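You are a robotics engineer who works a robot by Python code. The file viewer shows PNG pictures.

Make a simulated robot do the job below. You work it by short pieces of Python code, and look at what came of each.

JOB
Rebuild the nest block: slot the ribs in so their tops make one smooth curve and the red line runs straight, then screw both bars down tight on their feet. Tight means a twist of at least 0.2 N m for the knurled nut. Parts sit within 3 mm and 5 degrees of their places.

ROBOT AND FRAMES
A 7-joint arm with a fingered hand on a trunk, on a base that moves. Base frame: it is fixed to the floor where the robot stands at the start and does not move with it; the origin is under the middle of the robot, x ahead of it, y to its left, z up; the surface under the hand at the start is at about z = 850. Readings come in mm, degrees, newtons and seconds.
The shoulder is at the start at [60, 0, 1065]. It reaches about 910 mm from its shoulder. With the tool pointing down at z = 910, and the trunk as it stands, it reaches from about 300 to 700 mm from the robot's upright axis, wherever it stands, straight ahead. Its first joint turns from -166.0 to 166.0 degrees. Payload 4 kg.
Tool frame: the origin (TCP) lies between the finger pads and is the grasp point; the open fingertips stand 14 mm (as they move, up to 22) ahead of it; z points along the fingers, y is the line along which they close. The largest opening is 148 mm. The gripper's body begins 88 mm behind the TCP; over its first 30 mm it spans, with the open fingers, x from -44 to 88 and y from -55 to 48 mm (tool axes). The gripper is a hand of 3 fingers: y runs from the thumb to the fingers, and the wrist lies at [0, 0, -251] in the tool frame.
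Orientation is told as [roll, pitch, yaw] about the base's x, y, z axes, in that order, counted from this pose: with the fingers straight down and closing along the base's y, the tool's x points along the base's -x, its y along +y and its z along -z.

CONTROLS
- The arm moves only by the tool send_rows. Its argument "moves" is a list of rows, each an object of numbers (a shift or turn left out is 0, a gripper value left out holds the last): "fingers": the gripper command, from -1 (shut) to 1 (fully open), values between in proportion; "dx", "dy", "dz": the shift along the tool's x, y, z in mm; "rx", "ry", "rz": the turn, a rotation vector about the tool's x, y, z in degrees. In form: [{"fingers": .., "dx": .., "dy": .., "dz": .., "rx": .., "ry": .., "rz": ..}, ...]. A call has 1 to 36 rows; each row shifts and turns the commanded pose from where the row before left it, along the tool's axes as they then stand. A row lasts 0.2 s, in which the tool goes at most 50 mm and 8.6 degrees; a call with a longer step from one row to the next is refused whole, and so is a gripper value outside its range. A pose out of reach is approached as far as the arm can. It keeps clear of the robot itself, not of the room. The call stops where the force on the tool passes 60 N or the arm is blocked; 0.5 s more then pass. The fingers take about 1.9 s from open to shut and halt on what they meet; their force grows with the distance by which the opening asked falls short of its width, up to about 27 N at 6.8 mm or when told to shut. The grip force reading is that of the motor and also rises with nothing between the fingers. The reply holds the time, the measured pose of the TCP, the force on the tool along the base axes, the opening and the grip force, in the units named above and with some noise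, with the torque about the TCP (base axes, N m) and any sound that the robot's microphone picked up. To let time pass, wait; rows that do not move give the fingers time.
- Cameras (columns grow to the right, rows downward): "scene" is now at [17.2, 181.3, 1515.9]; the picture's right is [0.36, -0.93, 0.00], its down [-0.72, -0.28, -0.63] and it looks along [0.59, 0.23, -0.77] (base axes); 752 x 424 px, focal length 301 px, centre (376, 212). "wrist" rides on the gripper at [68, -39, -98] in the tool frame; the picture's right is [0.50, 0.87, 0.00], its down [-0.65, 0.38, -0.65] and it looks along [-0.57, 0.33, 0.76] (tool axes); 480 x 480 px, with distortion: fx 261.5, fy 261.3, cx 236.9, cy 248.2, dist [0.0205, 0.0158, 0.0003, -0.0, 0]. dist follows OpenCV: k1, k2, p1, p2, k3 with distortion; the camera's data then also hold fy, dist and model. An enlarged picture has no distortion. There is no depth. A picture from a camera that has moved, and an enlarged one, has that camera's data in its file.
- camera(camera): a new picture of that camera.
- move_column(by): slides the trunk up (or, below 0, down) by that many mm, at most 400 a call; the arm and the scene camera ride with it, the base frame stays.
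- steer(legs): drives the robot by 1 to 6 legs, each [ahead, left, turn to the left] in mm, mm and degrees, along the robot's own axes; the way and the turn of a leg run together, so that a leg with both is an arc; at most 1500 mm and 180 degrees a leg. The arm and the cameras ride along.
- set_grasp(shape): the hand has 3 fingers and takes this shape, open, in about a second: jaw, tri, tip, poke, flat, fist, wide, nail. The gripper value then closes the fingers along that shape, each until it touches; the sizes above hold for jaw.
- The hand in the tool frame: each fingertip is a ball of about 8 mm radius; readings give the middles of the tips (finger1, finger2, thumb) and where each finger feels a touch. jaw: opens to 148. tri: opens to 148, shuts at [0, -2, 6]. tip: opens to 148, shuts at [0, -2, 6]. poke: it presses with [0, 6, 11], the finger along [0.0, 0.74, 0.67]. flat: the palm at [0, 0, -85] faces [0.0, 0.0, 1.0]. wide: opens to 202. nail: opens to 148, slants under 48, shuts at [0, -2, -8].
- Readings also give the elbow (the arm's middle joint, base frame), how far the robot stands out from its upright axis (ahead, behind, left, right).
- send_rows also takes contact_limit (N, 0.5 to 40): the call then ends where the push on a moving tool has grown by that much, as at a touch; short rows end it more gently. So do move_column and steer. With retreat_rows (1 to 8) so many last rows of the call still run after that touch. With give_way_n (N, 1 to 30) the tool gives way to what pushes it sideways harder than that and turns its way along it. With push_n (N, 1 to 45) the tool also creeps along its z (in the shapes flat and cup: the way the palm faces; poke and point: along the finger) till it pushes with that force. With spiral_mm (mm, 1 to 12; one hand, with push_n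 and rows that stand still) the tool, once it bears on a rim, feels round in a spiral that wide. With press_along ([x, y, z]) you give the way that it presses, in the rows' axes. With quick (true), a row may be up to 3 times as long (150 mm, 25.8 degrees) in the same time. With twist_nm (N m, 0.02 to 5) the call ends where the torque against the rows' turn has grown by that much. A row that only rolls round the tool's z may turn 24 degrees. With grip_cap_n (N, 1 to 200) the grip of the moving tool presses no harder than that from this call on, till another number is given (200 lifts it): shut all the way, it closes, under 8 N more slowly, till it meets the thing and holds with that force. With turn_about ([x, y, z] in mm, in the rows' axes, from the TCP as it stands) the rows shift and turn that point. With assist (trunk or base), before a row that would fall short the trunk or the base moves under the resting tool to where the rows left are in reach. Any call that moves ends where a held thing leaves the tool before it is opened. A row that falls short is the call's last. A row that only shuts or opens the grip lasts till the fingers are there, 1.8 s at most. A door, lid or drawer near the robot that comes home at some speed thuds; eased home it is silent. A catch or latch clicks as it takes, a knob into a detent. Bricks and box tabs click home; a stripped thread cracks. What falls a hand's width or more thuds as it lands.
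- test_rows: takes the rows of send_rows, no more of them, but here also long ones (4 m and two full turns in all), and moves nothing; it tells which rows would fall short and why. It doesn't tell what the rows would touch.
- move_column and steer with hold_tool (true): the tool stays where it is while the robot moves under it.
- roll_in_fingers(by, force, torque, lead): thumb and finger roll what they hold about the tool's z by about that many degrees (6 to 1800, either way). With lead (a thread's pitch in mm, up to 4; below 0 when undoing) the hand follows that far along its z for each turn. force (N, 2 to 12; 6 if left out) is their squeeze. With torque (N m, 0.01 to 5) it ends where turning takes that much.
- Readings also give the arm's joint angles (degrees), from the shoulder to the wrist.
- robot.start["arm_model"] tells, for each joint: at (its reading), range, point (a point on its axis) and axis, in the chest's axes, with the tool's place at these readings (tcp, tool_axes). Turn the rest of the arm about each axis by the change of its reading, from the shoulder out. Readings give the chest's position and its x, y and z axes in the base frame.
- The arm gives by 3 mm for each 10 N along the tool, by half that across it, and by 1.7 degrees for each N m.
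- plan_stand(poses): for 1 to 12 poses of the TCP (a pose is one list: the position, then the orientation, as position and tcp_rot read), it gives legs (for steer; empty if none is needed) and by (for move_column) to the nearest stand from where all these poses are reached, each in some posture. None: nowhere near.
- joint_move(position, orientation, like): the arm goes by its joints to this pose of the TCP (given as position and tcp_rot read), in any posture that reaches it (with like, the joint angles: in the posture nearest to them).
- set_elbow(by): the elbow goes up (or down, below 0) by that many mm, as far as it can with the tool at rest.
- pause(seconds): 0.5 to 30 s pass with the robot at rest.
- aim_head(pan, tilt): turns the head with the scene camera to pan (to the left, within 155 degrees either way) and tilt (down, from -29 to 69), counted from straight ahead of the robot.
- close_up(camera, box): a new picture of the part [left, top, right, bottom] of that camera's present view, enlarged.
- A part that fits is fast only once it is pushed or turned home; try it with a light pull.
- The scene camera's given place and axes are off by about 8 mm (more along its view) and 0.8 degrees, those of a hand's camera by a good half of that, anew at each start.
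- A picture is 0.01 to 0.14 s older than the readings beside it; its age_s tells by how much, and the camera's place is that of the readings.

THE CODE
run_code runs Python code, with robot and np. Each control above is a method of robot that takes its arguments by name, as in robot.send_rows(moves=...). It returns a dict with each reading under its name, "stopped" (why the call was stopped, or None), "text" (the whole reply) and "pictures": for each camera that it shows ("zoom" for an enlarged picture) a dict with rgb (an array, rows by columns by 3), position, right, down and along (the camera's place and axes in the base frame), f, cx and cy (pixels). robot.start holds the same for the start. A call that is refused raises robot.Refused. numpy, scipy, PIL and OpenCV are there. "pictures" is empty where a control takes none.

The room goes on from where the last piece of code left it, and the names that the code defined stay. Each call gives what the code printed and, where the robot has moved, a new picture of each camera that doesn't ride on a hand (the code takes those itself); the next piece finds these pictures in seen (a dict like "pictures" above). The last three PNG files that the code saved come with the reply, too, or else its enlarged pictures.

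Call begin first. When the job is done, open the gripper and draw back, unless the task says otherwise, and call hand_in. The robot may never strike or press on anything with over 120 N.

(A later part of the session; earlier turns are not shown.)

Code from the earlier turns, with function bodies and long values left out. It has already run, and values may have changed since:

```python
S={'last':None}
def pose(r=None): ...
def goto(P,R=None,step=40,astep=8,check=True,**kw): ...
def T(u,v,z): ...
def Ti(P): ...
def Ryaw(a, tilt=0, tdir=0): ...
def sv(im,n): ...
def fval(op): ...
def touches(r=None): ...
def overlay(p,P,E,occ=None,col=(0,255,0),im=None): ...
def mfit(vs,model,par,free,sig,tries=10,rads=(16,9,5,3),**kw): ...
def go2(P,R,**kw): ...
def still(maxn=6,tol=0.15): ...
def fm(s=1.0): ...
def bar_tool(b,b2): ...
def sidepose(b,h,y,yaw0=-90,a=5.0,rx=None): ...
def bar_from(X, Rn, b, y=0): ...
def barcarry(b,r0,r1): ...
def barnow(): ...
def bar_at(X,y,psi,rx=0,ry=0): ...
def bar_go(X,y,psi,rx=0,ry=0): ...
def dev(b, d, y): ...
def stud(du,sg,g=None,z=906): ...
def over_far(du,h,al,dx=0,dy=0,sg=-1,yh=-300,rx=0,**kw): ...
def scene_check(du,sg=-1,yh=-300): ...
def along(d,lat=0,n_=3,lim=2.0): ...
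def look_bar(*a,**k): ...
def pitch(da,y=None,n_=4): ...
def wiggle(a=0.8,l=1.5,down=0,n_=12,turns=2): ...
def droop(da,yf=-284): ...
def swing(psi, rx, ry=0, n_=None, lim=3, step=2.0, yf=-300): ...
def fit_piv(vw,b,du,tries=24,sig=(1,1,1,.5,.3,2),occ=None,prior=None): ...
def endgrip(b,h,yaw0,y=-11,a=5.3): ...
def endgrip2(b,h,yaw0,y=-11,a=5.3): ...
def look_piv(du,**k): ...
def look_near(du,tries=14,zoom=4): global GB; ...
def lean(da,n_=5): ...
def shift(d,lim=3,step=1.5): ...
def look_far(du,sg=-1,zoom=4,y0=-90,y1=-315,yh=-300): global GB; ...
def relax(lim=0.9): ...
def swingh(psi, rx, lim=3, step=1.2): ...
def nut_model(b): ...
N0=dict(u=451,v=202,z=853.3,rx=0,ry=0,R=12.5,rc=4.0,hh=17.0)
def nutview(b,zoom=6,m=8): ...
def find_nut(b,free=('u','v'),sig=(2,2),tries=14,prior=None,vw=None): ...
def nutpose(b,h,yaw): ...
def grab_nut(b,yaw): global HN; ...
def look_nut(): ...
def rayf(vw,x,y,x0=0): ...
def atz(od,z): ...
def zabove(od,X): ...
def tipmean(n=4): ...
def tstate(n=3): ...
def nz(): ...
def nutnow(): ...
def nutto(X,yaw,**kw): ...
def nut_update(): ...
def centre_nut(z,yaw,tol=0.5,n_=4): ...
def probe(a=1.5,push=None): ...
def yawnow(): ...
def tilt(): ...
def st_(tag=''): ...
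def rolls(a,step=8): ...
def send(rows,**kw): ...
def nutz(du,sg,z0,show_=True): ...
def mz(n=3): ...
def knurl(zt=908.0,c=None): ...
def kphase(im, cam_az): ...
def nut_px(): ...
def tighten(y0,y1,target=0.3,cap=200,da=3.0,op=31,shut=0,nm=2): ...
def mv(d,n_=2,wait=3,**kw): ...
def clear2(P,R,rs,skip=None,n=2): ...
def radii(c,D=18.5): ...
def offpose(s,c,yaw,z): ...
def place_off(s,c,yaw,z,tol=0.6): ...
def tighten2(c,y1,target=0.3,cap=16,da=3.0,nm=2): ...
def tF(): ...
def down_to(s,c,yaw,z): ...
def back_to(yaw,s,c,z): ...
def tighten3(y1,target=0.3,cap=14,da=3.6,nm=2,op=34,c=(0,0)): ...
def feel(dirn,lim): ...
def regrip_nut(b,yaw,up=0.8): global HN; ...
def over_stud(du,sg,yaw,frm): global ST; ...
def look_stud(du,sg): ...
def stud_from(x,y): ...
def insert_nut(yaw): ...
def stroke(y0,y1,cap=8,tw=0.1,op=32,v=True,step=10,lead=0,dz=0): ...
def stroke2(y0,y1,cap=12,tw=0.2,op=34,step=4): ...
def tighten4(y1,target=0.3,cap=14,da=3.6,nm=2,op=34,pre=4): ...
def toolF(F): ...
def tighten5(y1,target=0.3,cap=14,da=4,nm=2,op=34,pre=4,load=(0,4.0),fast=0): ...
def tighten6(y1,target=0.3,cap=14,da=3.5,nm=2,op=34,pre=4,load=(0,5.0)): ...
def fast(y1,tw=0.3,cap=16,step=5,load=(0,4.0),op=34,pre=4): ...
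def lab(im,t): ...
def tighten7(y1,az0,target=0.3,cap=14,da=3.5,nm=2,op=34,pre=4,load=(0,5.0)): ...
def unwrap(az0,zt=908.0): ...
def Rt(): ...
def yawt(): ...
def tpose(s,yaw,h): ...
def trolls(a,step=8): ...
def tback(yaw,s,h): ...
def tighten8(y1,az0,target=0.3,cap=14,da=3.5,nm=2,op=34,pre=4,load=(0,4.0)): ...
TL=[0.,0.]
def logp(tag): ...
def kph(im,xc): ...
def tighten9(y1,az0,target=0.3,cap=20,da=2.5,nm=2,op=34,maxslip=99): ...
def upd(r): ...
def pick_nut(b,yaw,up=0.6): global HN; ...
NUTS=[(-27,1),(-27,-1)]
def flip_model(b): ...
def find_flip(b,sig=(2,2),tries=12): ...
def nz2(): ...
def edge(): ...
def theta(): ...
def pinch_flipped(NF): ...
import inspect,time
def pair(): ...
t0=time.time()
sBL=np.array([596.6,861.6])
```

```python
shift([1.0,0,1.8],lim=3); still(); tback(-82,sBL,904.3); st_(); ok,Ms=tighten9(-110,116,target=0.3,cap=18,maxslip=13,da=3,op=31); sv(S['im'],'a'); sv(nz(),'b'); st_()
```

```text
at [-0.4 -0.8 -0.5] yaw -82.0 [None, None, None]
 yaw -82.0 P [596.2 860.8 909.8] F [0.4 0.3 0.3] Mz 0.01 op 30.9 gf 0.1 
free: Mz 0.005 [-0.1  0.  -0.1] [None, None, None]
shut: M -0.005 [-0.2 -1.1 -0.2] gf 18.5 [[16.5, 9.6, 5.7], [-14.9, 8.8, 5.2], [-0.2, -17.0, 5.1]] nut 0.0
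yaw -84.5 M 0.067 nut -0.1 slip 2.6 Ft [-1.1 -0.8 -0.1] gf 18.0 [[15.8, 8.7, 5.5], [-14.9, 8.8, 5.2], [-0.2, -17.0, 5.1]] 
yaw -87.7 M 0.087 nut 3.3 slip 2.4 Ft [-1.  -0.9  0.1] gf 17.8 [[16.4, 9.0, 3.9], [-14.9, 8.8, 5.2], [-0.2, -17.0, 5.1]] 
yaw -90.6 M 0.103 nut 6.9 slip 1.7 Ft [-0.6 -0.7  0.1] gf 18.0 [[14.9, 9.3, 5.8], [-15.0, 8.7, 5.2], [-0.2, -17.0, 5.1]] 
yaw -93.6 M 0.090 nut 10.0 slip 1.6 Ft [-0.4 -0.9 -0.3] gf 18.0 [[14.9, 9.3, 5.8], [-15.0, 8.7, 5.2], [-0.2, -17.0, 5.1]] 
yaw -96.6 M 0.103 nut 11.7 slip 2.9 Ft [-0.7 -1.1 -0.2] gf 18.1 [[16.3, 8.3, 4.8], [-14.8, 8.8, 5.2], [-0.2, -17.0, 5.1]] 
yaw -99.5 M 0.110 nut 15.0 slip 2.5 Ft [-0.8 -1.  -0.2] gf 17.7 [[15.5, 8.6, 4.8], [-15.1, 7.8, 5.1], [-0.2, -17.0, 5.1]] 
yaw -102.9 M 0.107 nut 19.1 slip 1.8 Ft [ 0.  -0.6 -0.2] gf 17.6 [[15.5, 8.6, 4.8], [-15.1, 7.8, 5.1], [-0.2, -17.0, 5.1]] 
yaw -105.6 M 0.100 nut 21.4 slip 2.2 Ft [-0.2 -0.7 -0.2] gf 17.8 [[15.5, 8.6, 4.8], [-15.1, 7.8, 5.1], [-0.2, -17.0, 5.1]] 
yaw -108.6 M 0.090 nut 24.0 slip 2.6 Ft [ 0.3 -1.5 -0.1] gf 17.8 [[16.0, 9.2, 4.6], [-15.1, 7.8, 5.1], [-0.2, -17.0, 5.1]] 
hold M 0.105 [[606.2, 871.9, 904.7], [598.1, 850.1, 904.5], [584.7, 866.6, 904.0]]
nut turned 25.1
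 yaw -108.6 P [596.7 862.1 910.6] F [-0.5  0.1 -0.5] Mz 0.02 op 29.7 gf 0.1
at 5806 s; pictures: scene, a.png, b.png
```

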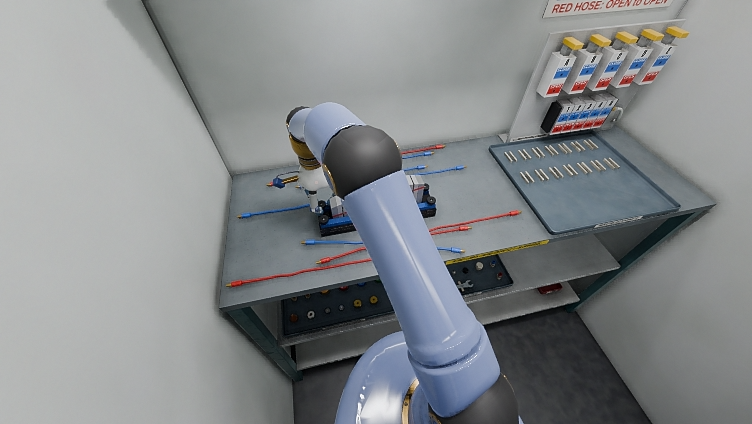

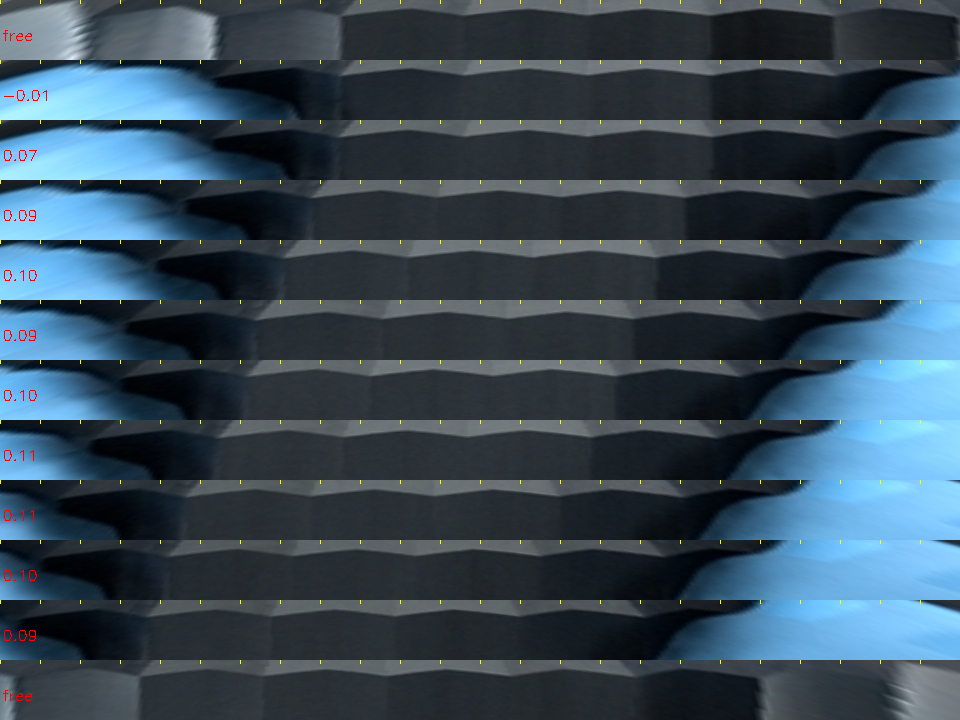

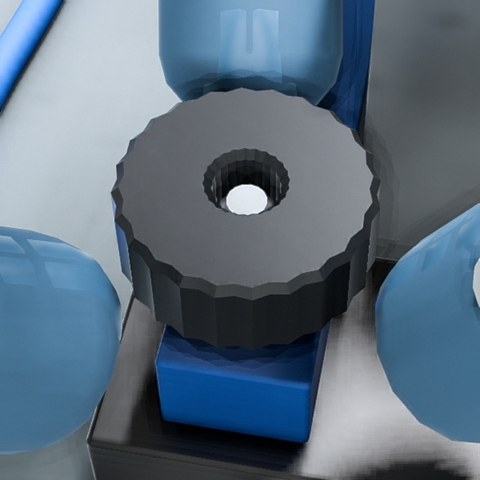

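```python
def tighten10(y1,az0,target=0.3,cap=18,da=4,nm=2,op=31,maxslip=13,v=True):
    M0,F0=mz(2); strips=[]; K=[]; y0=yawnow()
    def shot(t):
        im=unwrap(az0); k=kph(im,480+8*(210+yawnow()-az0)); K.append(k if not K else K[-1]+(k-K[-1]+7.5)%15-7.5); strips.append(lab(im,t)); return K[0]-K[-1]
    def tz(): return [None if t is None else round(t[2]) for t in touches()]
    shot('free'); send([{'fingers':-1}]+[{}]*3,grip_cap_n=6); send([{}]*5,grip_cap_n=cap); M,F=mz(2); r=S['last']; t0=np.array(r['fingertips']); print('free %.3f shut: M %.3f'%(M0,M),toolF(F).round(1),'gf',r['gripper_force'],'z %.1f'%r['position'][2],tz(),'nut %.1f'%shot('%.2f'%M)); Ms=[]; ok=True
    while yawnow()-da>y1-1.5:
        r=send(rolls(da,da/2+.01)+[{}]); d=np.abs(np.array(r['fingertips'])-t0).max()
        if d>4.5: print('SLIP',r['fingertips']); ok=False; break
        M,F=mz(nm); q=S['last']; Ms.append((nm*M+r['torque'][2])/(nm+1))
        if np.abs(np.array(q['fingertips'])-t0).max()>4.5 or np.linalg.norm(F)>12: print('SLIP',q['fingertips']); ok=False; break
        z_=tz(); nr=shot('%.2f'%Ms[-1]); sl=y0-yawnow()-nr
        print('  yaw %.1f'%yawnow(),'M %.3f'%Ms[-1],'nut %.1f slip %.1f'%(nr,sl),'Ft',toolF(F).round(1),'z %.1f'%q['position'][2],z_)
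        if (len(Ms)>1 and np.mean(Ms[-2:])>target) or Ms[-1]>target+0.04 or sl>maxslip: break
    if ok: print('hold M %.3f'%mz(4)[0],touches())
    send([{'fingers':fval(op)}]+[{}]*4); nr=shot('free'); print('nut turned %.1f'%nr); S['im']=np.vstack(strips); return ok,Ms,nr
y=-78
for k in range(2):
    tback(y,sBL,904.5); ok,Ms,nr=tighten10(-110,116); 
    if not ok or max(Ms)>0.2: break
    y=y-nr+30
    if y>-76: y=-76
    print('next',y)
sv(S['im'],'a'); sv(nz(),'b'); st_()
```

```text
at [ 0.7 -1.   1.2] yaw -78.1 [None, None, None]
free -0.010 shut: M 0.025 [-0.5 -0.3  0.1] gf 18.4 z 912.1 [907, 907, 908] nut -0.0
  yaw -82.0 M 0.087 nut 0.3 slip 3.6 Ft [-1.4 -1.3  0.1] z 912.2 [908, 906, 908]
  yaw -86.1 M 0.113 nut 6.5 slip 1.5 Ft [-1.3  2.3  0.4] z 911.7 [907, 906, 907]
  yaw -90.0 M 0.093 nut 10.5 slip 1.4 Ft [-2.2  3.1 -0.3] z 911.8 [907, 906, 906]
  yaw -93.6 M 0.117 nut 14.3 slip 1.2 Ft [-0.9  2.2  0. ] z 911.6 [906, 905, 906]
  yaw -98.0 M 0.113 nut 17.7 slip 2.2 Ft [-0.9  2.7  0. ] z 911.8 [905, 906, 907]
  yaw -101.8 M 0.127 nut 20.8 slip 2.9 Ft [-0.9  3.2 -0. ] z 911.8 [906, 907, 907]
  yaw -106.0 M 0.123 nut 25.2 slip 2.7 Ft [-1.3  3.2  0.2] z 911.8 [905, 906, 907]
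  yaw -110.1 M 0.133 nut 29.8 slip 2.2 Ft [-0.1  2.2  0. ] z 911.7 [906, 907, 907]
hold M 0.110 [[607.9, 870.4, 906.5], [598.3, 849.3, 905.8], [586.6, 866.6, 906.9]]
nut turned 31.3
next -79.32672975484394
at [-0.1  0.1 -0.5] yaw -79.2 [None, None, None]
free -0.010 shut: M 0.040 [0.7 2.5 0.2] gf 18.0 z 909.8 [903, 904, 904] nut 0.0
  yaw -82.9 M 0.093 nut 0.5 slip 3.3 Ft [-0.8 -1.2  2.6] z 910.2 [904, 905, 905]
  yaw -86.9 M 0.160 nut 3.8 slip 4.0 Ft [-0.3 -1.3  3.2] z 910.1 [904, 904, 905]
  yaw -90.8 M 0.147 nut 8.7 slip 3.0 Ft [-0.3 -0.7  3.2] z 910.1 [904, 904, 906]
  yaw -94.8 M 0.153 nut 13.0 slip 2.7 Ft [-0.2 -1.6  2.8] z 910.1 [904, 904, 905]
  yaw -98.8 M 0.177 nut 16.6 slip 3.1 Ft [ 1.3 -0.   2. ] z 910.1 [903, 904, 906]
  yaw -103.0 M 0.170 nut 20.1 slip 3.8 Ft [2.8 1.5 2.4] z 910.2 [905, 904, 905]
  yaw -106.8 M 0.170 nut 24.0 slip 3.7 Ft [2.4 1.1 0.9] z 910.0 [905, 904, 905]
  yaw -110.6 M 0.167 nut 27.7 slip 3.8 Ft [3.6 0.3 2. ] z 910.2 [904, 904, 905]
hold M 0.135 [[607.3, 870.9, 905.0], [598.2, 849.8, 903.7], [585.2, 867.1, 905.4]]
nut turned 29.3
next -78.66551435497371
 yaw -111.0 P [597.  862.4 909.3] F [ 0.3  0.8 -0.6] Mz -0.02 op 30.9 gf 0.0
at 5865 s; pictures: scene, a.png, b.png
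```

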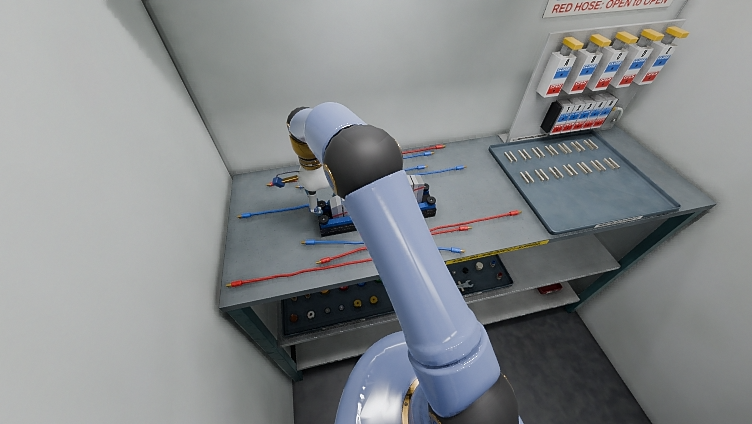

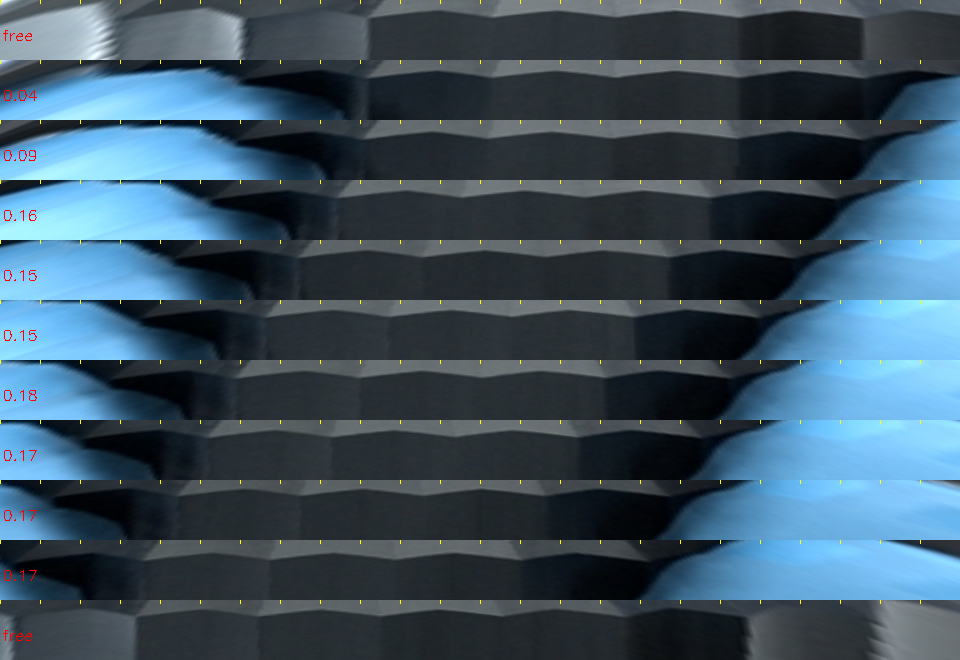

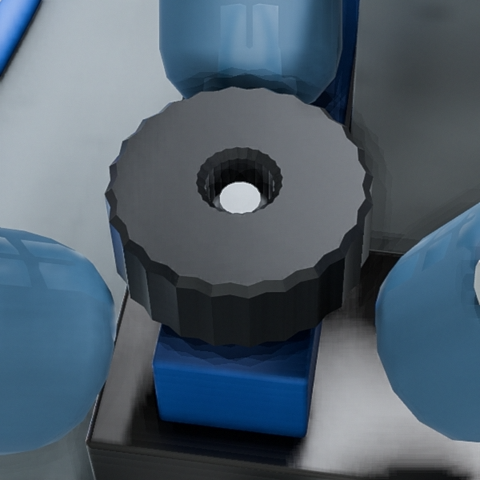

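```python
for k in range(2):
    tback(y,sBL,904.7); ok,Ms,nr=tighten10(-110,116)
    y=min(-76,y-nr+30); print('next',y)
    if not ok or max(Ms)>0.27: break
sv(S['im'],'a'); sv(nz(),'b'); st_()
```

```text
at [-0.6 -0.4 -1.4] yaw -78.8 [None, None, None]
free 0.010 shut: M 0.020 [-0.4  0.5  0. ] gf 17.9 z 908.7 [903, 904, 904] nut 0.1
  yaw -82.6 M 0.097 nut 0.3 slip 3.6 Ft [-1.3  1.4  0.3] z 908.7 [904, 904, 904]
  yaw -86.4 M 0.167 nut 1.9 slip 5.8 Ft [-0.5  0.7 -0.1] z 908.8 [903, 903, 904]
  yaw -90.3 M 0.177 nut 6.4 slip 5.2 Ft [ 0.1 -1.3 -0. ] z 908.8 [904, 903, 904]
SLIP [[16.0, 11.7, 6.5], [-16.6, 2.9, 5.1], [0.3, -15.4, 5.5]]
nut turned 11.5
next -76
 yaw -94.4 P [594.9 862.6 908.4] F [-1.  -0.1  0.5] Mz 0.0 op 31.2 gf 0.0
at 5883 s; pictures: scene, a.png, b.png
```

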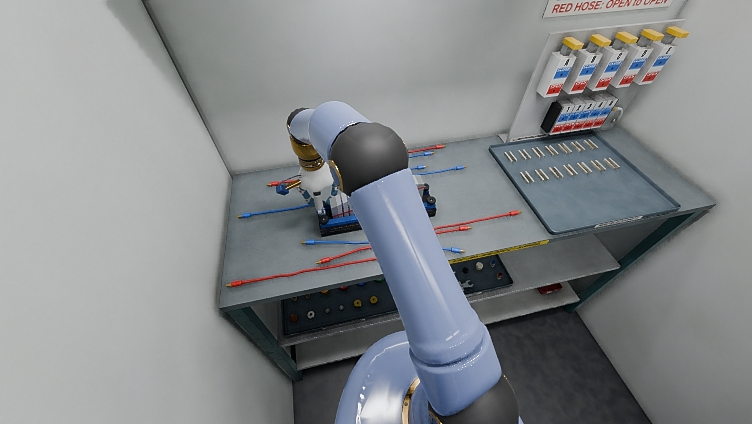

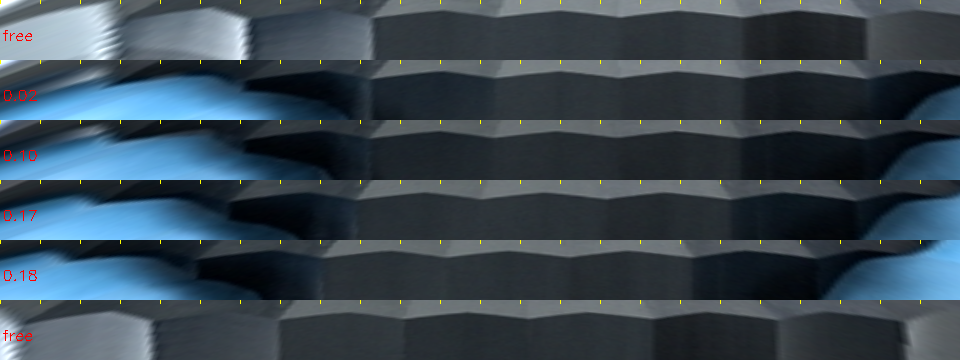

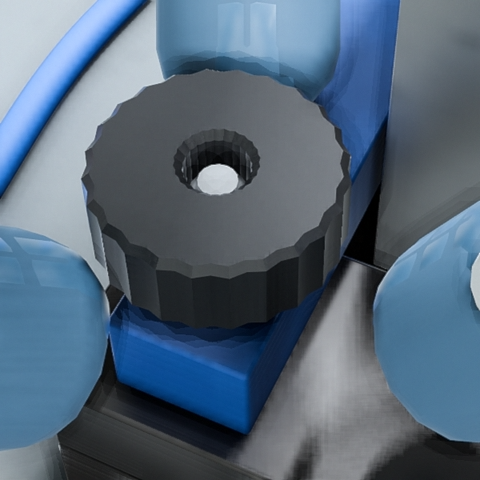

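```python
def nutoff(s):
    b={**N0,'u':s[0],'v':s[1],'z':891.4,'rx':0,'ry':0}; still(); vw=nutview(b)
    f=mfit([vw],nut_model,b,['u','v'],[1,1],rads=(24,12,6,3),ds=1.0,tries=8,minc=1.5); S['ov']=overlay(vw,*nut_model(f))[::-1,::-1]
    P,R=pose(); return R.T@(T(f['u'],f['v'],908)-P),f
for i in range(3):
    t0=time.time(); o,f=nutoff(sBL); print(o.round(2),round(f['u'],2),round(f['v'],2),f['n'],Ti(pose()[0]).round(1),time.time()-t0)
sv(S['ov'],'a')
```

```text
[0.56 2.02 1.81] 596.12 861.01 49 [594.1 860.6 909.8] 7.455607175827026
[0.59 2.11 1.46] 596.12 860.98 51 [594.  860.5 909.5] 7.121147632598877
[0.7 2.3 1.8] 596.09 861.05 49 [593.7 860.5 909.8] 9.540066957473755
at 5886 s; pictures: scene, a.png
```

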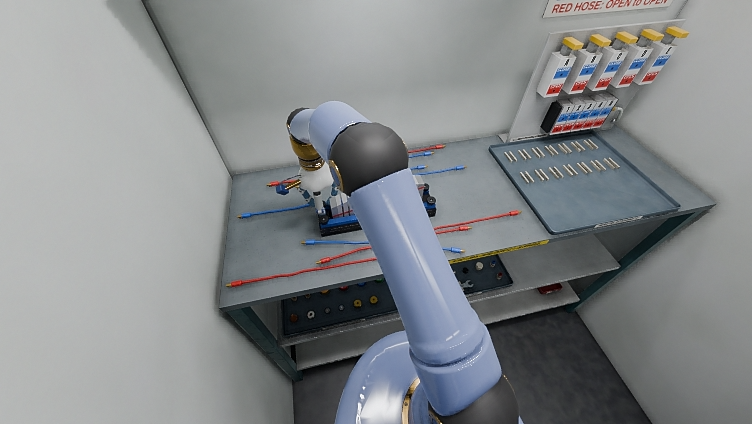

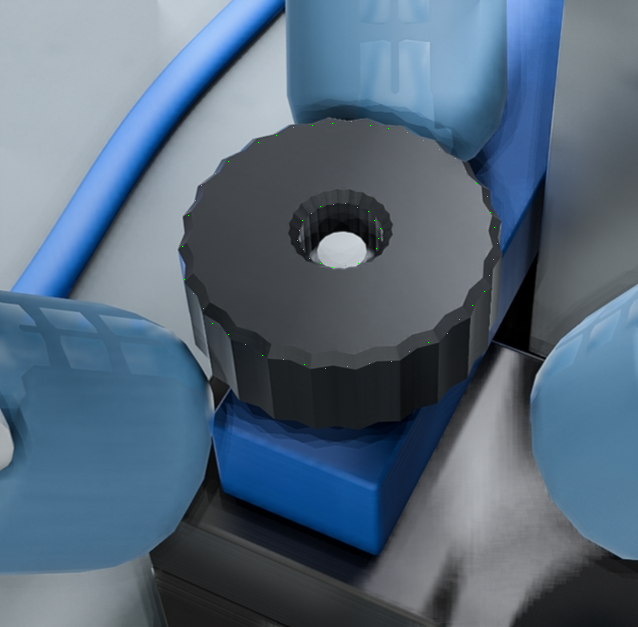

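```python
def tback2(yaw,s,h,tol=0.6,tz=0.6,n=8):
    if abs(yawnow()-yaw)>0.7: send(rolls(yawnow()-yaw,8)+[{}])
    still()
    for i in range(n):
        P,R=tpose(s,yaw,h); e=Ti(P-pose()[0])
        if np.hypot(e[0],e[1])<tol and abs(e[2])<tz: break
        goto(pose()[0]+T(*e)*(1 if i<2 else 0.7),R,step=1.5,contact_limit=3); still()
    print('at',Ti(pose()[0]-P).round(1),'yaw %.1f'%yawnow(),'its',i,touches())
sBL=np.array([596.8,861.1]); y=-87
tback2(y,sBL,904.4); ok,Ms,nr=tighten10(-111,116,cap=20,da=3.5); sv(S['im'],'a'); sv(nz(),'b'); st_()
```

```text
at [ 0.3 -0.2  0.3] yaw -87.1 its 7 [None, None, None]
free -0.020 shut: M 0.015 [ 0.3 -0.4  0.1] gf 14.6 z 909.0 [904, 905, 904] nut -0.2
  yaw -90.2 M 0.013 nut 0.1 slip 3.0 Ft [ 0.4 -0.8  0. ] z 909.0 [904, 904, 904]
  yaw -93.4 M 0.113 nut 0.4 slip 5.9 Ft [-1.2 -0.7  0.1] z 908.9 [904, 903, 904]
  yaw -96.8 M 0.210 nut 2.5 slip 7.2 Ft [-0.8 -0.9 -0. ] z 908.9 [904, 905, 904]
  yaw -100.5 M 0.230 nut 8.7 slip 4.7 Ft [ 0.2 -1.3  2.3] z 909.5 [905, 904, 904]
  yaw -103.9 M 0.190 nut 12.3 slip 4.5 Ft [-0.2 -1.6  1.1] z 909.4 [905, 904, 905]
  yaw -107.5 M 0.190 nut 13.9 slip 6.5 Ft [-0.7 -1.5  2.7] z 910.0 [906, 905, 905]
  yaw -110.9 M 0.210 nut 16.4 slip 7.4 Ft [-0.7 -1.6  0.8] z 909.8 [905, 904, 905]
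hold M 0.208 [[607.3, 870.3, 904.6], [598.3, 849.9, 904.8], [585.3, 866.6, 904.7]]
nut turned 18.9
 yaw -111.3 P [596.5 861.6 909.3] F [-0.2  0.2 -1. ] Mz 0.01 op 30.2 gf 0.1
at 5921 s; pictures: scene, a.png, b.png
```

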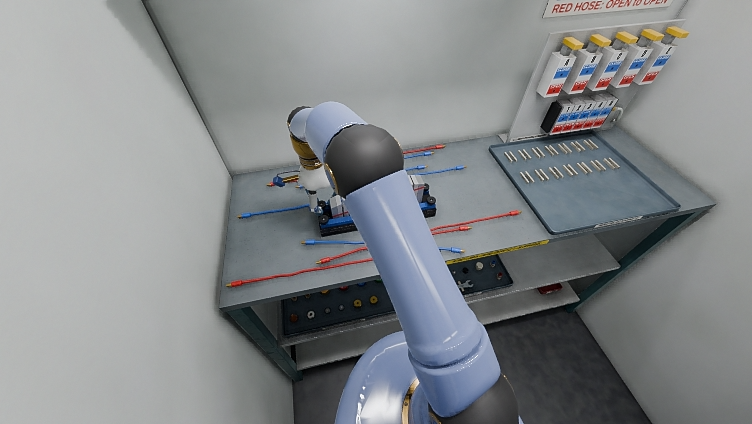

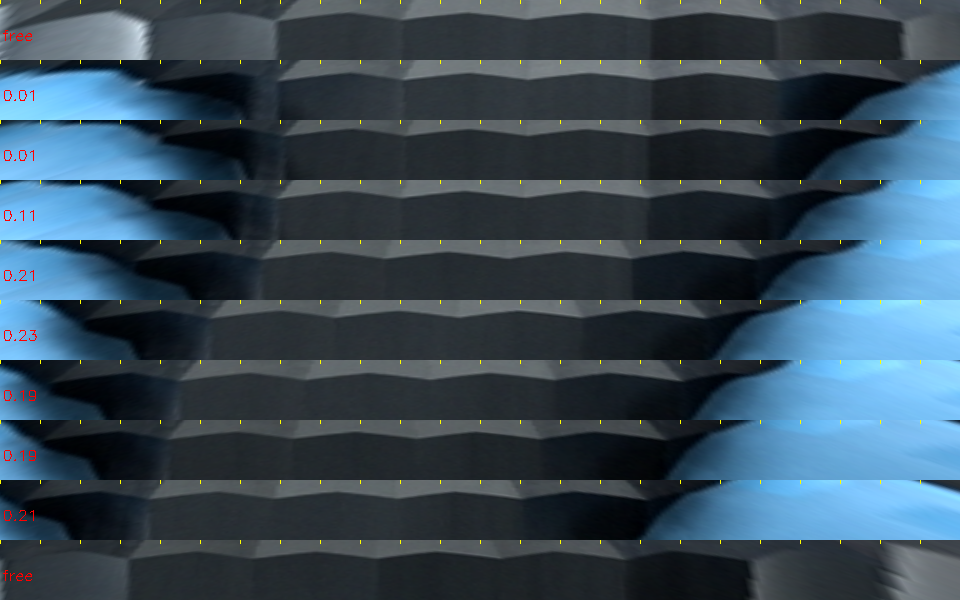

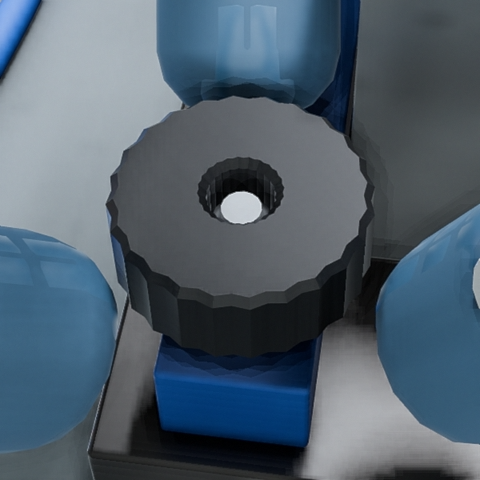

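```python
y=-78.5
tback2(y,sBL,904.6,tol=0.7,tz=0.7); ok,Ms,nr=tighten10(-111,116,cap=20,da=3.5); sv(S['im'],'a'); sv(nz(),'b'); st_()
```

```text
at [-0.4 -0.3 -0.3] yaw -78.7 its 2 [None, None, None]
free 0.020 shut: M -0.015 [ 0.7 -0.5 -0.2] gf 14.7 z 910.1 [904, 905, 905] nut -0.0
  yaw -81.8 M 0.063 nut -0.1 slip 3.3 Ft [ 2.2 -0.2 -0.1] z 910.0 [904, 905, 905]
  yaw -85.4 M 0.167 nut 1.0 slip 5.8 Ft [-0.1 -2.2 -0. ] z 910.1 [904, 905, 905]
  yaw -88.7 M 0.233 nut 4.8 slip 5.3 Ft [ 0.1 -1.6  0. ] z 910.1 [904, 906, 905]
  yaw -91.8 M 0.217 nut 9.2 slip 4.0 Ft [ 2.1 -3.1 -0.1] z 910.1 [904, 905, 905]
  yaw -95.5 M 0.233 nut 12.5 slip 4.4 Ft [ 1.6 -3.7  0. ] z 910.1 [904, 905, 905]
  yaw -99.1 M 0.243 nut 15.4 slip 5.1 Ft [ 1.4 -3.3  0.1] z 910.1 [904, 905, 905]
  yaw -102.6 M 0.230 nut 19.0 slip 5.0 Ft [ 2.  -1.8  0. ] z 910.1 [904, 906, 905]
  yaw -106.1 M 0.237 nut 22.1 slip 5.4 Ft [ 1.9 -1.9 -0.2] z 910.1 [904, 906, 905]
  yaw -109.6 M 0.247 nut 25.2 slip 5.8 Ft [ 1.1 -3.6  0. ] z 910.1 [904, 906, 905]
hold M 0.198 [[608.0, 871.4, 903.6], [598.8, 849.7, 903.5], [585.0, 866.5, 904.0]]
nut turned 27.8
 yaw -110.0 P [596.5 860.2 909.8] F [-0.4  0.6 -0.6] Mz 0.02 op 29.4 gf 0.1
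at 5953 s; pictures: scene, a.png, b.png
```

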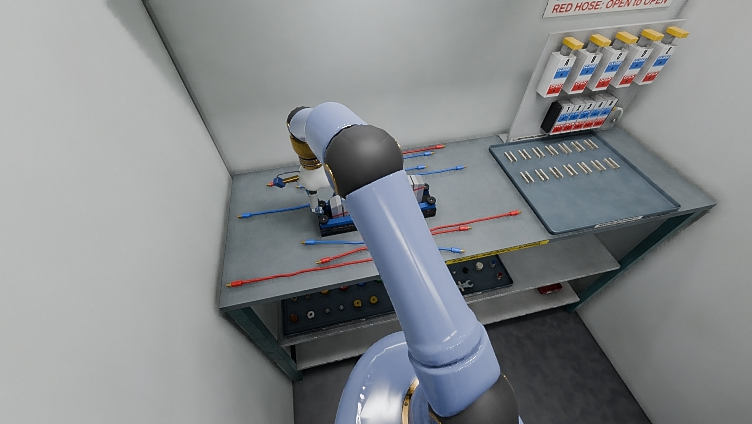

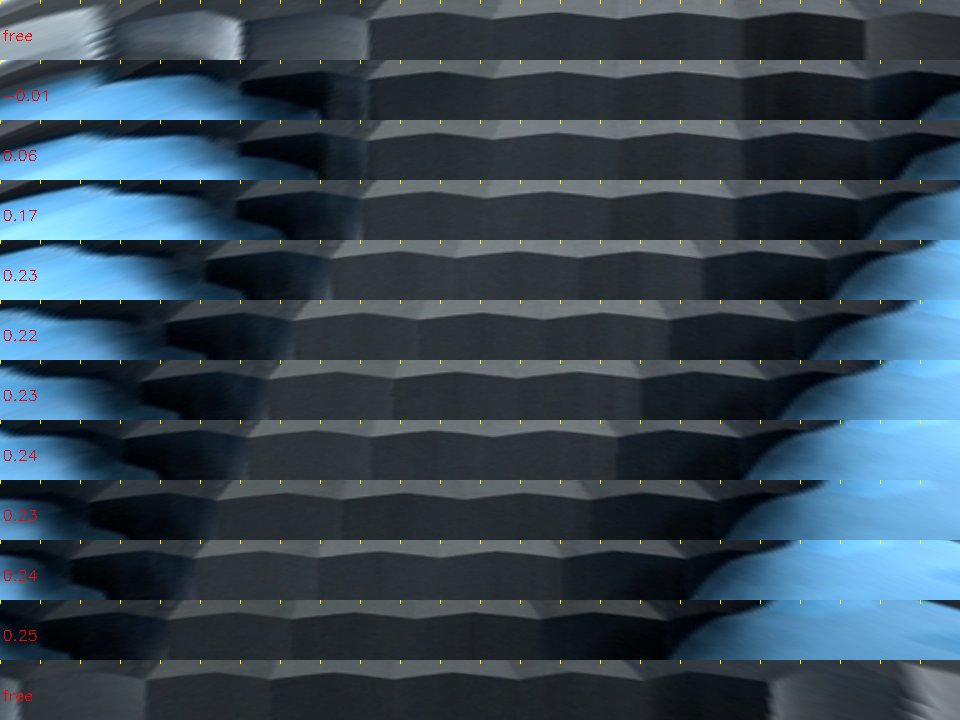

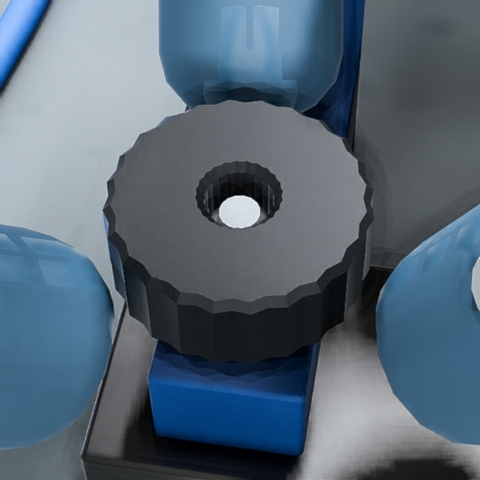

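```python
y=-77.5
tback2(y,sBL,904.6,tol=0.7,tz=0.7); ok,Ms,nr=tighten10(-111,116,cap=20,da=3.5); sv(S['im'],'a'); sv(nz(),'b'); st_()
```

```text
at [-0.3  0.3  0.7] yaw -77.7 its 7 [None, None, None]
free 0.010 shut: M 0.045 [ 0.3  0.  -0. ] gf 14.3 z 908.9 [902, 903, 904] nut -0.1
  yaw -80.7 M 0.107 nut -0.1 slip 3.2 Ft [-0.7 -1.3 -0.2] z 908.8 [903, 904, 904]
  yaw -84.1 M 0.197 nut 1.0 slip 5.5 Ft [-0.8 -0.8  0. ] z 908.8 [903, 904, 904]
SLIP [[15.6, 8.9, 6.1], [-17.4, 2.1, 4.7], [-0.5, -16.1, 4.6]]
nut turned 1.0
 yaw -88.1 P [595.  862.2 909.6] F [-1.8  0.5 -0.4] Mz 0.01 op 30.4 gf 0.0
at 5980 s; pictures: scene, a.png, b.png
```

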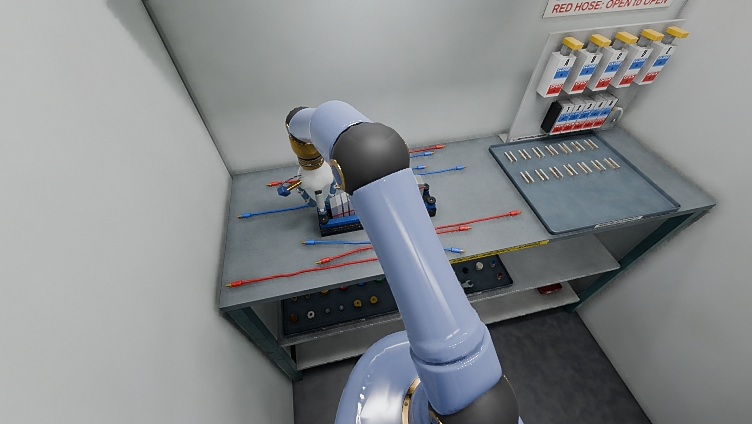

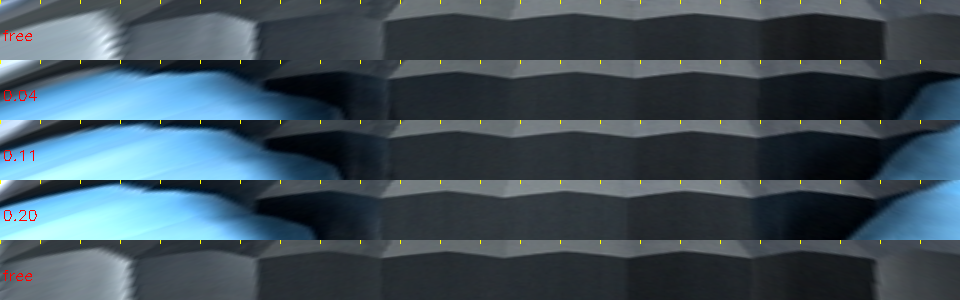

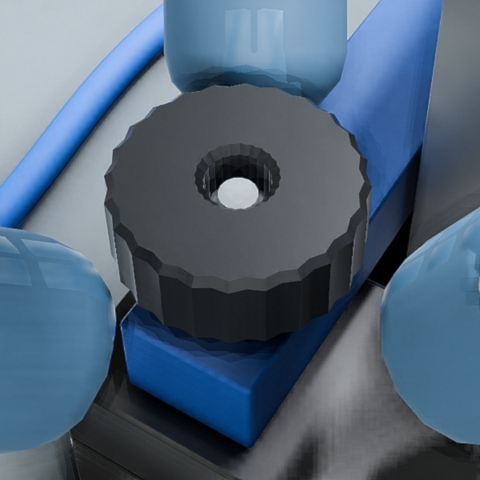

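```python
src=inspect.getsource(tighten10).replace("'z %.1f'%q['position'][2],z_)","'z %.1f'%q['position'][2],z_,'gf',q['gripper_force'],q['fingertips'])")
exec(src)
y=-77
tback2(y,sBL,905.0,tol=0.7,tz=0.7); ok,Ms,nr=tighten10(-111,116,cap=20,da=3.0); sv(S['im'],'a'); sv(nz(),'b'); st_()
```

```text
at [-0.3  0.7 -0.5] yaw -76.9 its 7 [None, None, None]
free -0.005 shut: M -0.025 [-0.3  0.7 -0.2] gf 20.1 z 911.2 [906, 905, 907] nut 0.2
  yaw -79.9 M 0.080 nut -0.1 slip 2.9 Ft [-0.7 -1.  -0.1] z 911.3 [905, 905, 906] gf 19.8 [[15.8, 8.9, 5.5], [-13.9, 8.7, 5.3], [0.5, -17.4, 5.0]]
  yaw -82.7 M 0.187 nut 0.2 slip 5.4 Ft [-0.8 -1.5  0. ] z 911.3 [905, 905, 906] gf 20.3 [[15.2, 8.2, 5.7], [-14.5, 8.5, 5.9], [0.5, -17.4, 5.0]]
  yaw -85.4 M 0.320 nut 0.3 slip 8.0 Ft [-1.1 -1.6 -0.2] z 911.3 [905, 905, 907] gf 20.2 [[16.4, 9.4, 5.4], [-14.4, 10.4, 5.8], [0.5, -17.4, 5.0]]
  yaw -88.3 M 0.420 nut 0.2 slip 11.0 Ft [-0.4 -1.5  0. ] z 911.4 [905, 905, 906] gf 20.6 [[16.4, 9.4, 5.4], [-14.4, 10.4, 5.8], [0.5, -17.4, 5.0]]
hold M 0.110 [[601.6, 873.2, 904.4], [593.0, 849.4, 906.6], [583.8, 862.2, 906.2]]
nut turned -0.6
 yaw -89.1 P [592.8 861.7 909.6] F [-1.  -0.3 -0. ] Mz 0.0 op 32.4 gf 0.1
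at 6009 s; pictures: scene, a.png, b.png
```

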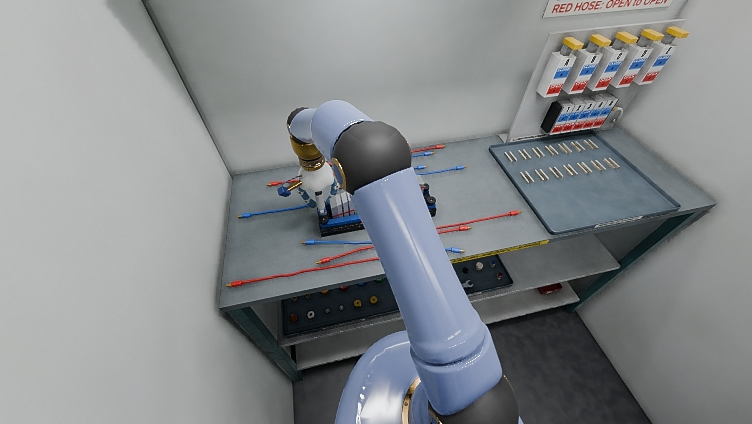

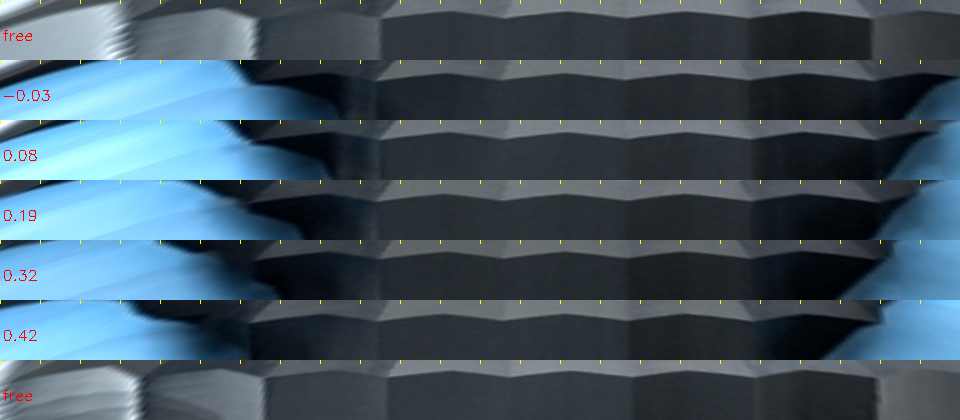

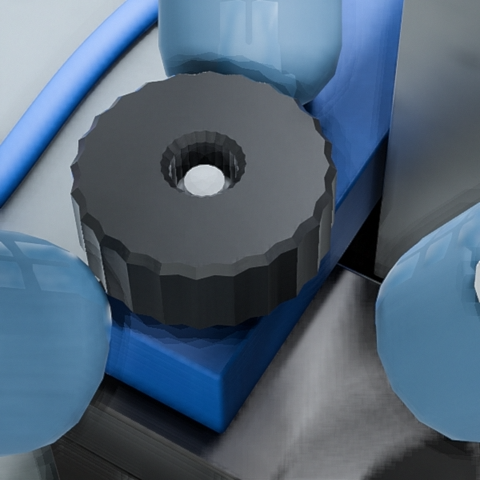

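```python
shift([2.5,-0.4,0.8],lim=3); y=-77
tback2(y,sBL,904.6,tol=0.7,tz=0.7); ok,Ms,nr=tighten10(-111,116,cap=20,da=2.2,target=0.255); sv(S['im'],'a'); sv(nz(),'b'); st_()
```

```text
at [-0.3  0.4 -0.6] yaw -76.6 its 2 [None, None, None]
free -0.020 shut: M 0.005 [-0.2 -0.2 -0. ] gf 19.9 z 910.1 [905, 905, 905] nut 0.1
  yaw -78.9 M 0.057 nut 0.0 slip 2.2 Ft [-0.7 -1.1 -0. ] z 910.2 [906, 905, 905] gf 20.5 [[15.5, 7.9, 4.5], [-14.8, 8.4, 5.3], [-0.1, -16.9, 4.9]]
  yaw -81.2 M 0.100 nut 0.2 slip 4.3 Ft [-0.5 -1.3 -0.1] z 910.2 [905, 905, 906] gf 19.8 [[15.5, 7.9, 4.5], [-15.3, 9.2, 3.9], [-0.1, -16.9, 4.9]]
  yaw -83.4 M 0.210 nut 0.7 slip 6.0 Ft [-0.7 -1.3 -0.3] z 910.2 [906, 905, 906] gf 20.7 [[15.5, 7.9, 4.5], [-15.3, 9.2, 3.9], [-0.1, -16.9, 4.9]]
  yaw -85.0 M 0.310 nut 0.7 slip 7.6 Ft [-0.6 -1.   0.3] z 910.2 [905, 905, 905] gf 19.6 [[15.5, 7.9, 4.5], [-15.3, 9.2, 3.9], [-0.1, -16.9, 4.9]]
hold M 0.310 [[602.8, 873.1, 904.8], [603.8, 851.4, 904.9], [584.6, 861.4, 904.6]]
nut turned 0.7
 yaw -86.0 P [597.1 862.  910.9] F [-0.2 -0.3 -0.5] Mz 0.04 op 31.8 gf 0.0
at 6031 s; pictures: scene, a.png, b.png
```

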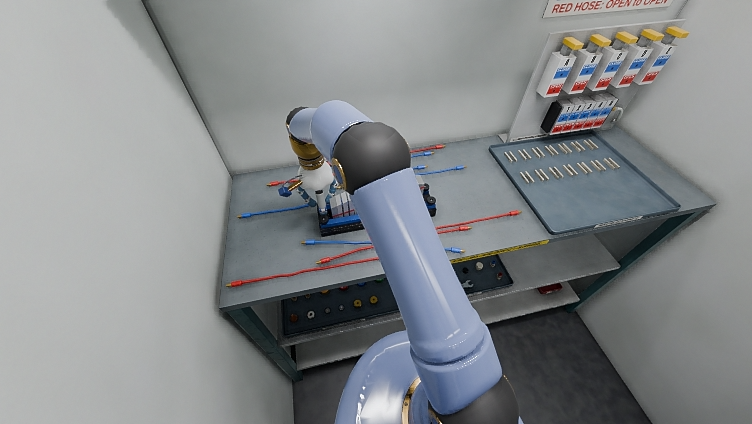

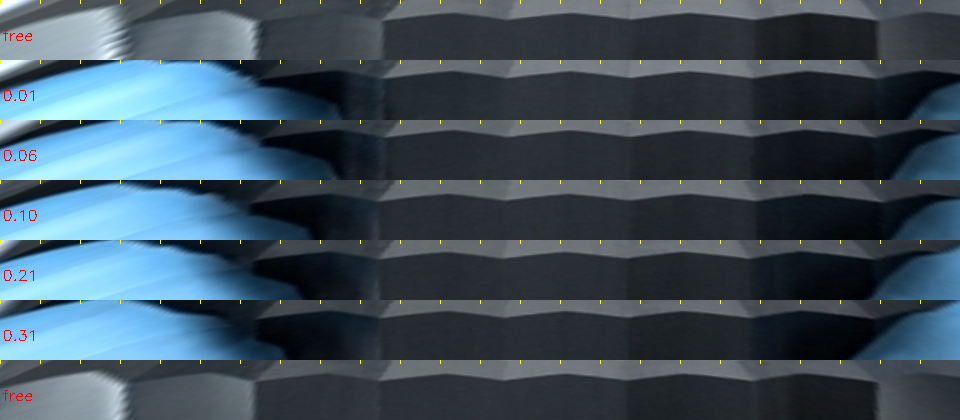

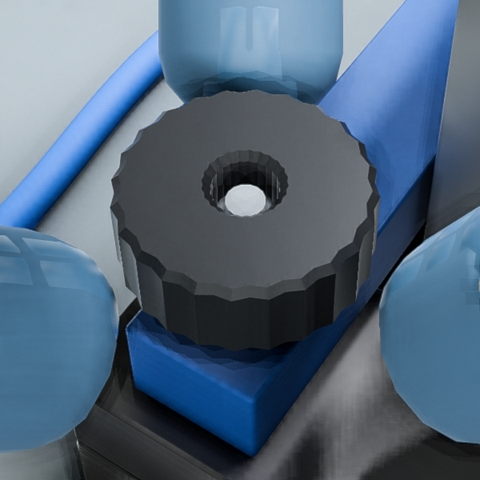

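```python
NUTS.append((27,1))
for y in (-4,-10,-17,-24,-31,-38,-44): print(y,clear2(T(542.5,860.5,910.5),Ryaw(y),(22.5,22.5,22.5),skip=(-27,1),n=3))
r=goto(T(596.8,861.3,932),Ryaw(-90),step=3,astep=1,contact_limit=3); st_()
go2(T(590,900,940),Ryaw(-90),vmax=10); go2(T(542,900,940),Ryaw(-24),vmax=10,amax=6)
print(clear2(T(542.5,860.5,935),Ryaw(-24),(22.5,22.5,22.5),skip=(-27,1),n=3))
go2(T(542.5,860.5,933),Ryaw(-24),vmax=8); o,f=nutoff((542,860.5)); print(f['u'],f['v'],f['n']); sv(S['ov'],'a')
```

```text
-4 [(-0.6, 'endL', 22), (0.1, 'f5', 21), (0.6, 'b4', 20)]
-10 [(2.0, 'endL', 22), (2.2, 'bar-27', 22), (2.4, 'nut27,1', 12)]
-17 [(0.4, 'nut27,1', 12), (2.2, 'bar-27', 22), (5.1, 'endL', 22)]
-24 [(-0.6, 'nut27,1', 12), (2.2, 'bar-27', 22), (8.0, 'endL', 22)]
-31 [(-0.6, 'nut27,1', 12), (2.7, 'bar-27', 22), (10.5, 'endL', 11)]
-38 [(0.3, 'nut27,1', 12), (3.7, 'bar-27', 22), (5.0, 'endL', 11)]
-44 [(0.2, 'endL', 11), (2.0, 'nut27,1', 12), (4.7, 'bar-27', 22)]
 yaw -89.9 P [597.2 861.5 930.3] F [-0.3 -0.4  0.2] Mz 0.0 op 31.8 gf 0.0 
[(8.0, 'endL', 22), (12.6, 'f5', 22), (14.8, 'nut27,1', 12)]
541.8132486874955 861.793156901573 55
at 6043 s; pictures: scene, a.png
```

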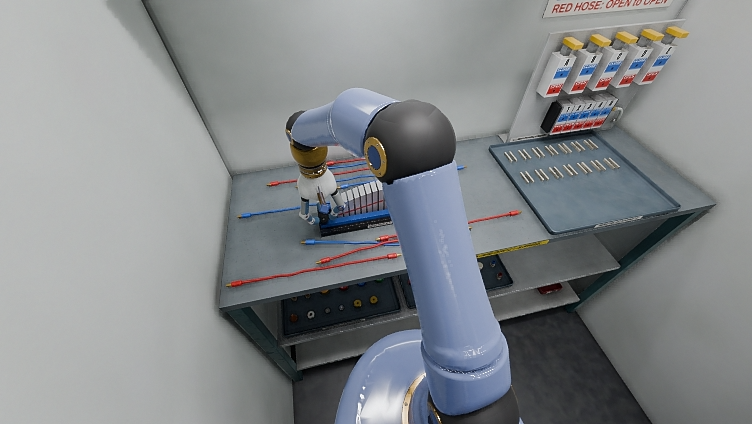

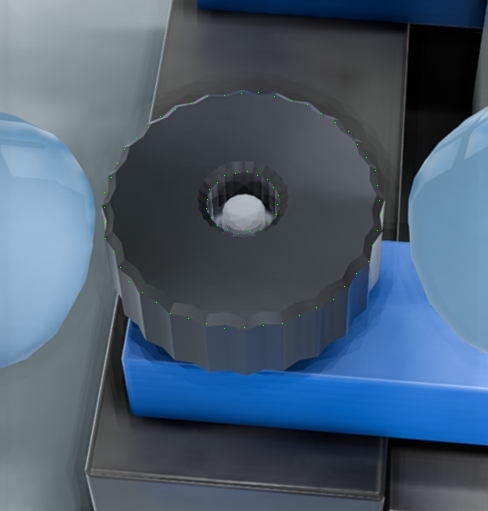

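```python
sFL=np.array([542.3,862.3])
r=goto(T(542.3,862.3,925),Ryaw(-15),step=3,astep=2,contact_limit=2); still()
r=goto(T(542.3,862.3,912),Ryaw(-15),step=1.5,contact_limit=2); still(); st_(); print(touches())
if not r['stopped']:
    tback2(-15,sFL,904.6,tol=0.7,tz=0.7); ok,Ms,nr=tighten10(-40,186,cap=20,da=2.2,target=0.255,maxslip=16); sv(S['im'],'a'); sv(nz(),'b'); st_()
```

```text
yaw -14.9 P [542.5 861.4 912.7] F [ 0.3  0.1 -0.3] Mz -0.01 op 31.8 gf 0.1 
[None, None, None]
at [-0.7  0.2  0.7] yaw -14.9 its 6 [None, None, None]
free 0.000 shut: M 0.050 [-0.5  0.2  0.1] gf 19.8 z 910.6 [906, 906, 905] nut 0.1
  yaw -16.8 M 0.117 nut 0.2 slip 1.7 Ft [ 0.  -1.1  0. ] z 910.7 [906, 906, 905] gf 19.8 [[15.1, 8.0, 4.6], [-14.8, 9.4, 4.9], [0.1, -17.7, 4.2]]
  yaw -18.8 M 0.150 nut 0.5 slip 3.4 Ft [ 0.2 -1.   0.2] z 910.7 [906, 906, 906] gf 20.1 [[15.1, 8.0, 4.6], [-15.3, 10.6, 5.8], [0.1, -17.7, 4.2]]
  yaw -21.0 M 0.220 nut 0.0 slip 6.1 Ft [ 1.  -0.6 -0.1] z 910.8 [906, 905, 906] gf 19.9 [[15.1, 8.0, 4.6], [-15.3, 10.6, 5.8], [0.1, -17.7, 4.2]]
  yaw -23.1 M 0.197 nut -0.2 slip 8.4 Ft [ 2.7 -0.4 -0.3] z 910.4 [905, 905, 906] gf 19.7 [[13.9, 8.5, 5.0], [-16.0, 10.1, 6.9], [0.1, -17.7, 4.2]]
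SLIP [[9.0, 13.1, 3.9], [-15.5, 8.9, 5.2], [0.1, -17.7, 4.2]]
nut turned 1.1
 yaw -25.7 P [543.  861.9 910.5] F [-0.1  0.9 -0. ] Mz 0.0 op 32.0 gf 0.0
at 6071 s; pictures: scene, a.png, b.png
```

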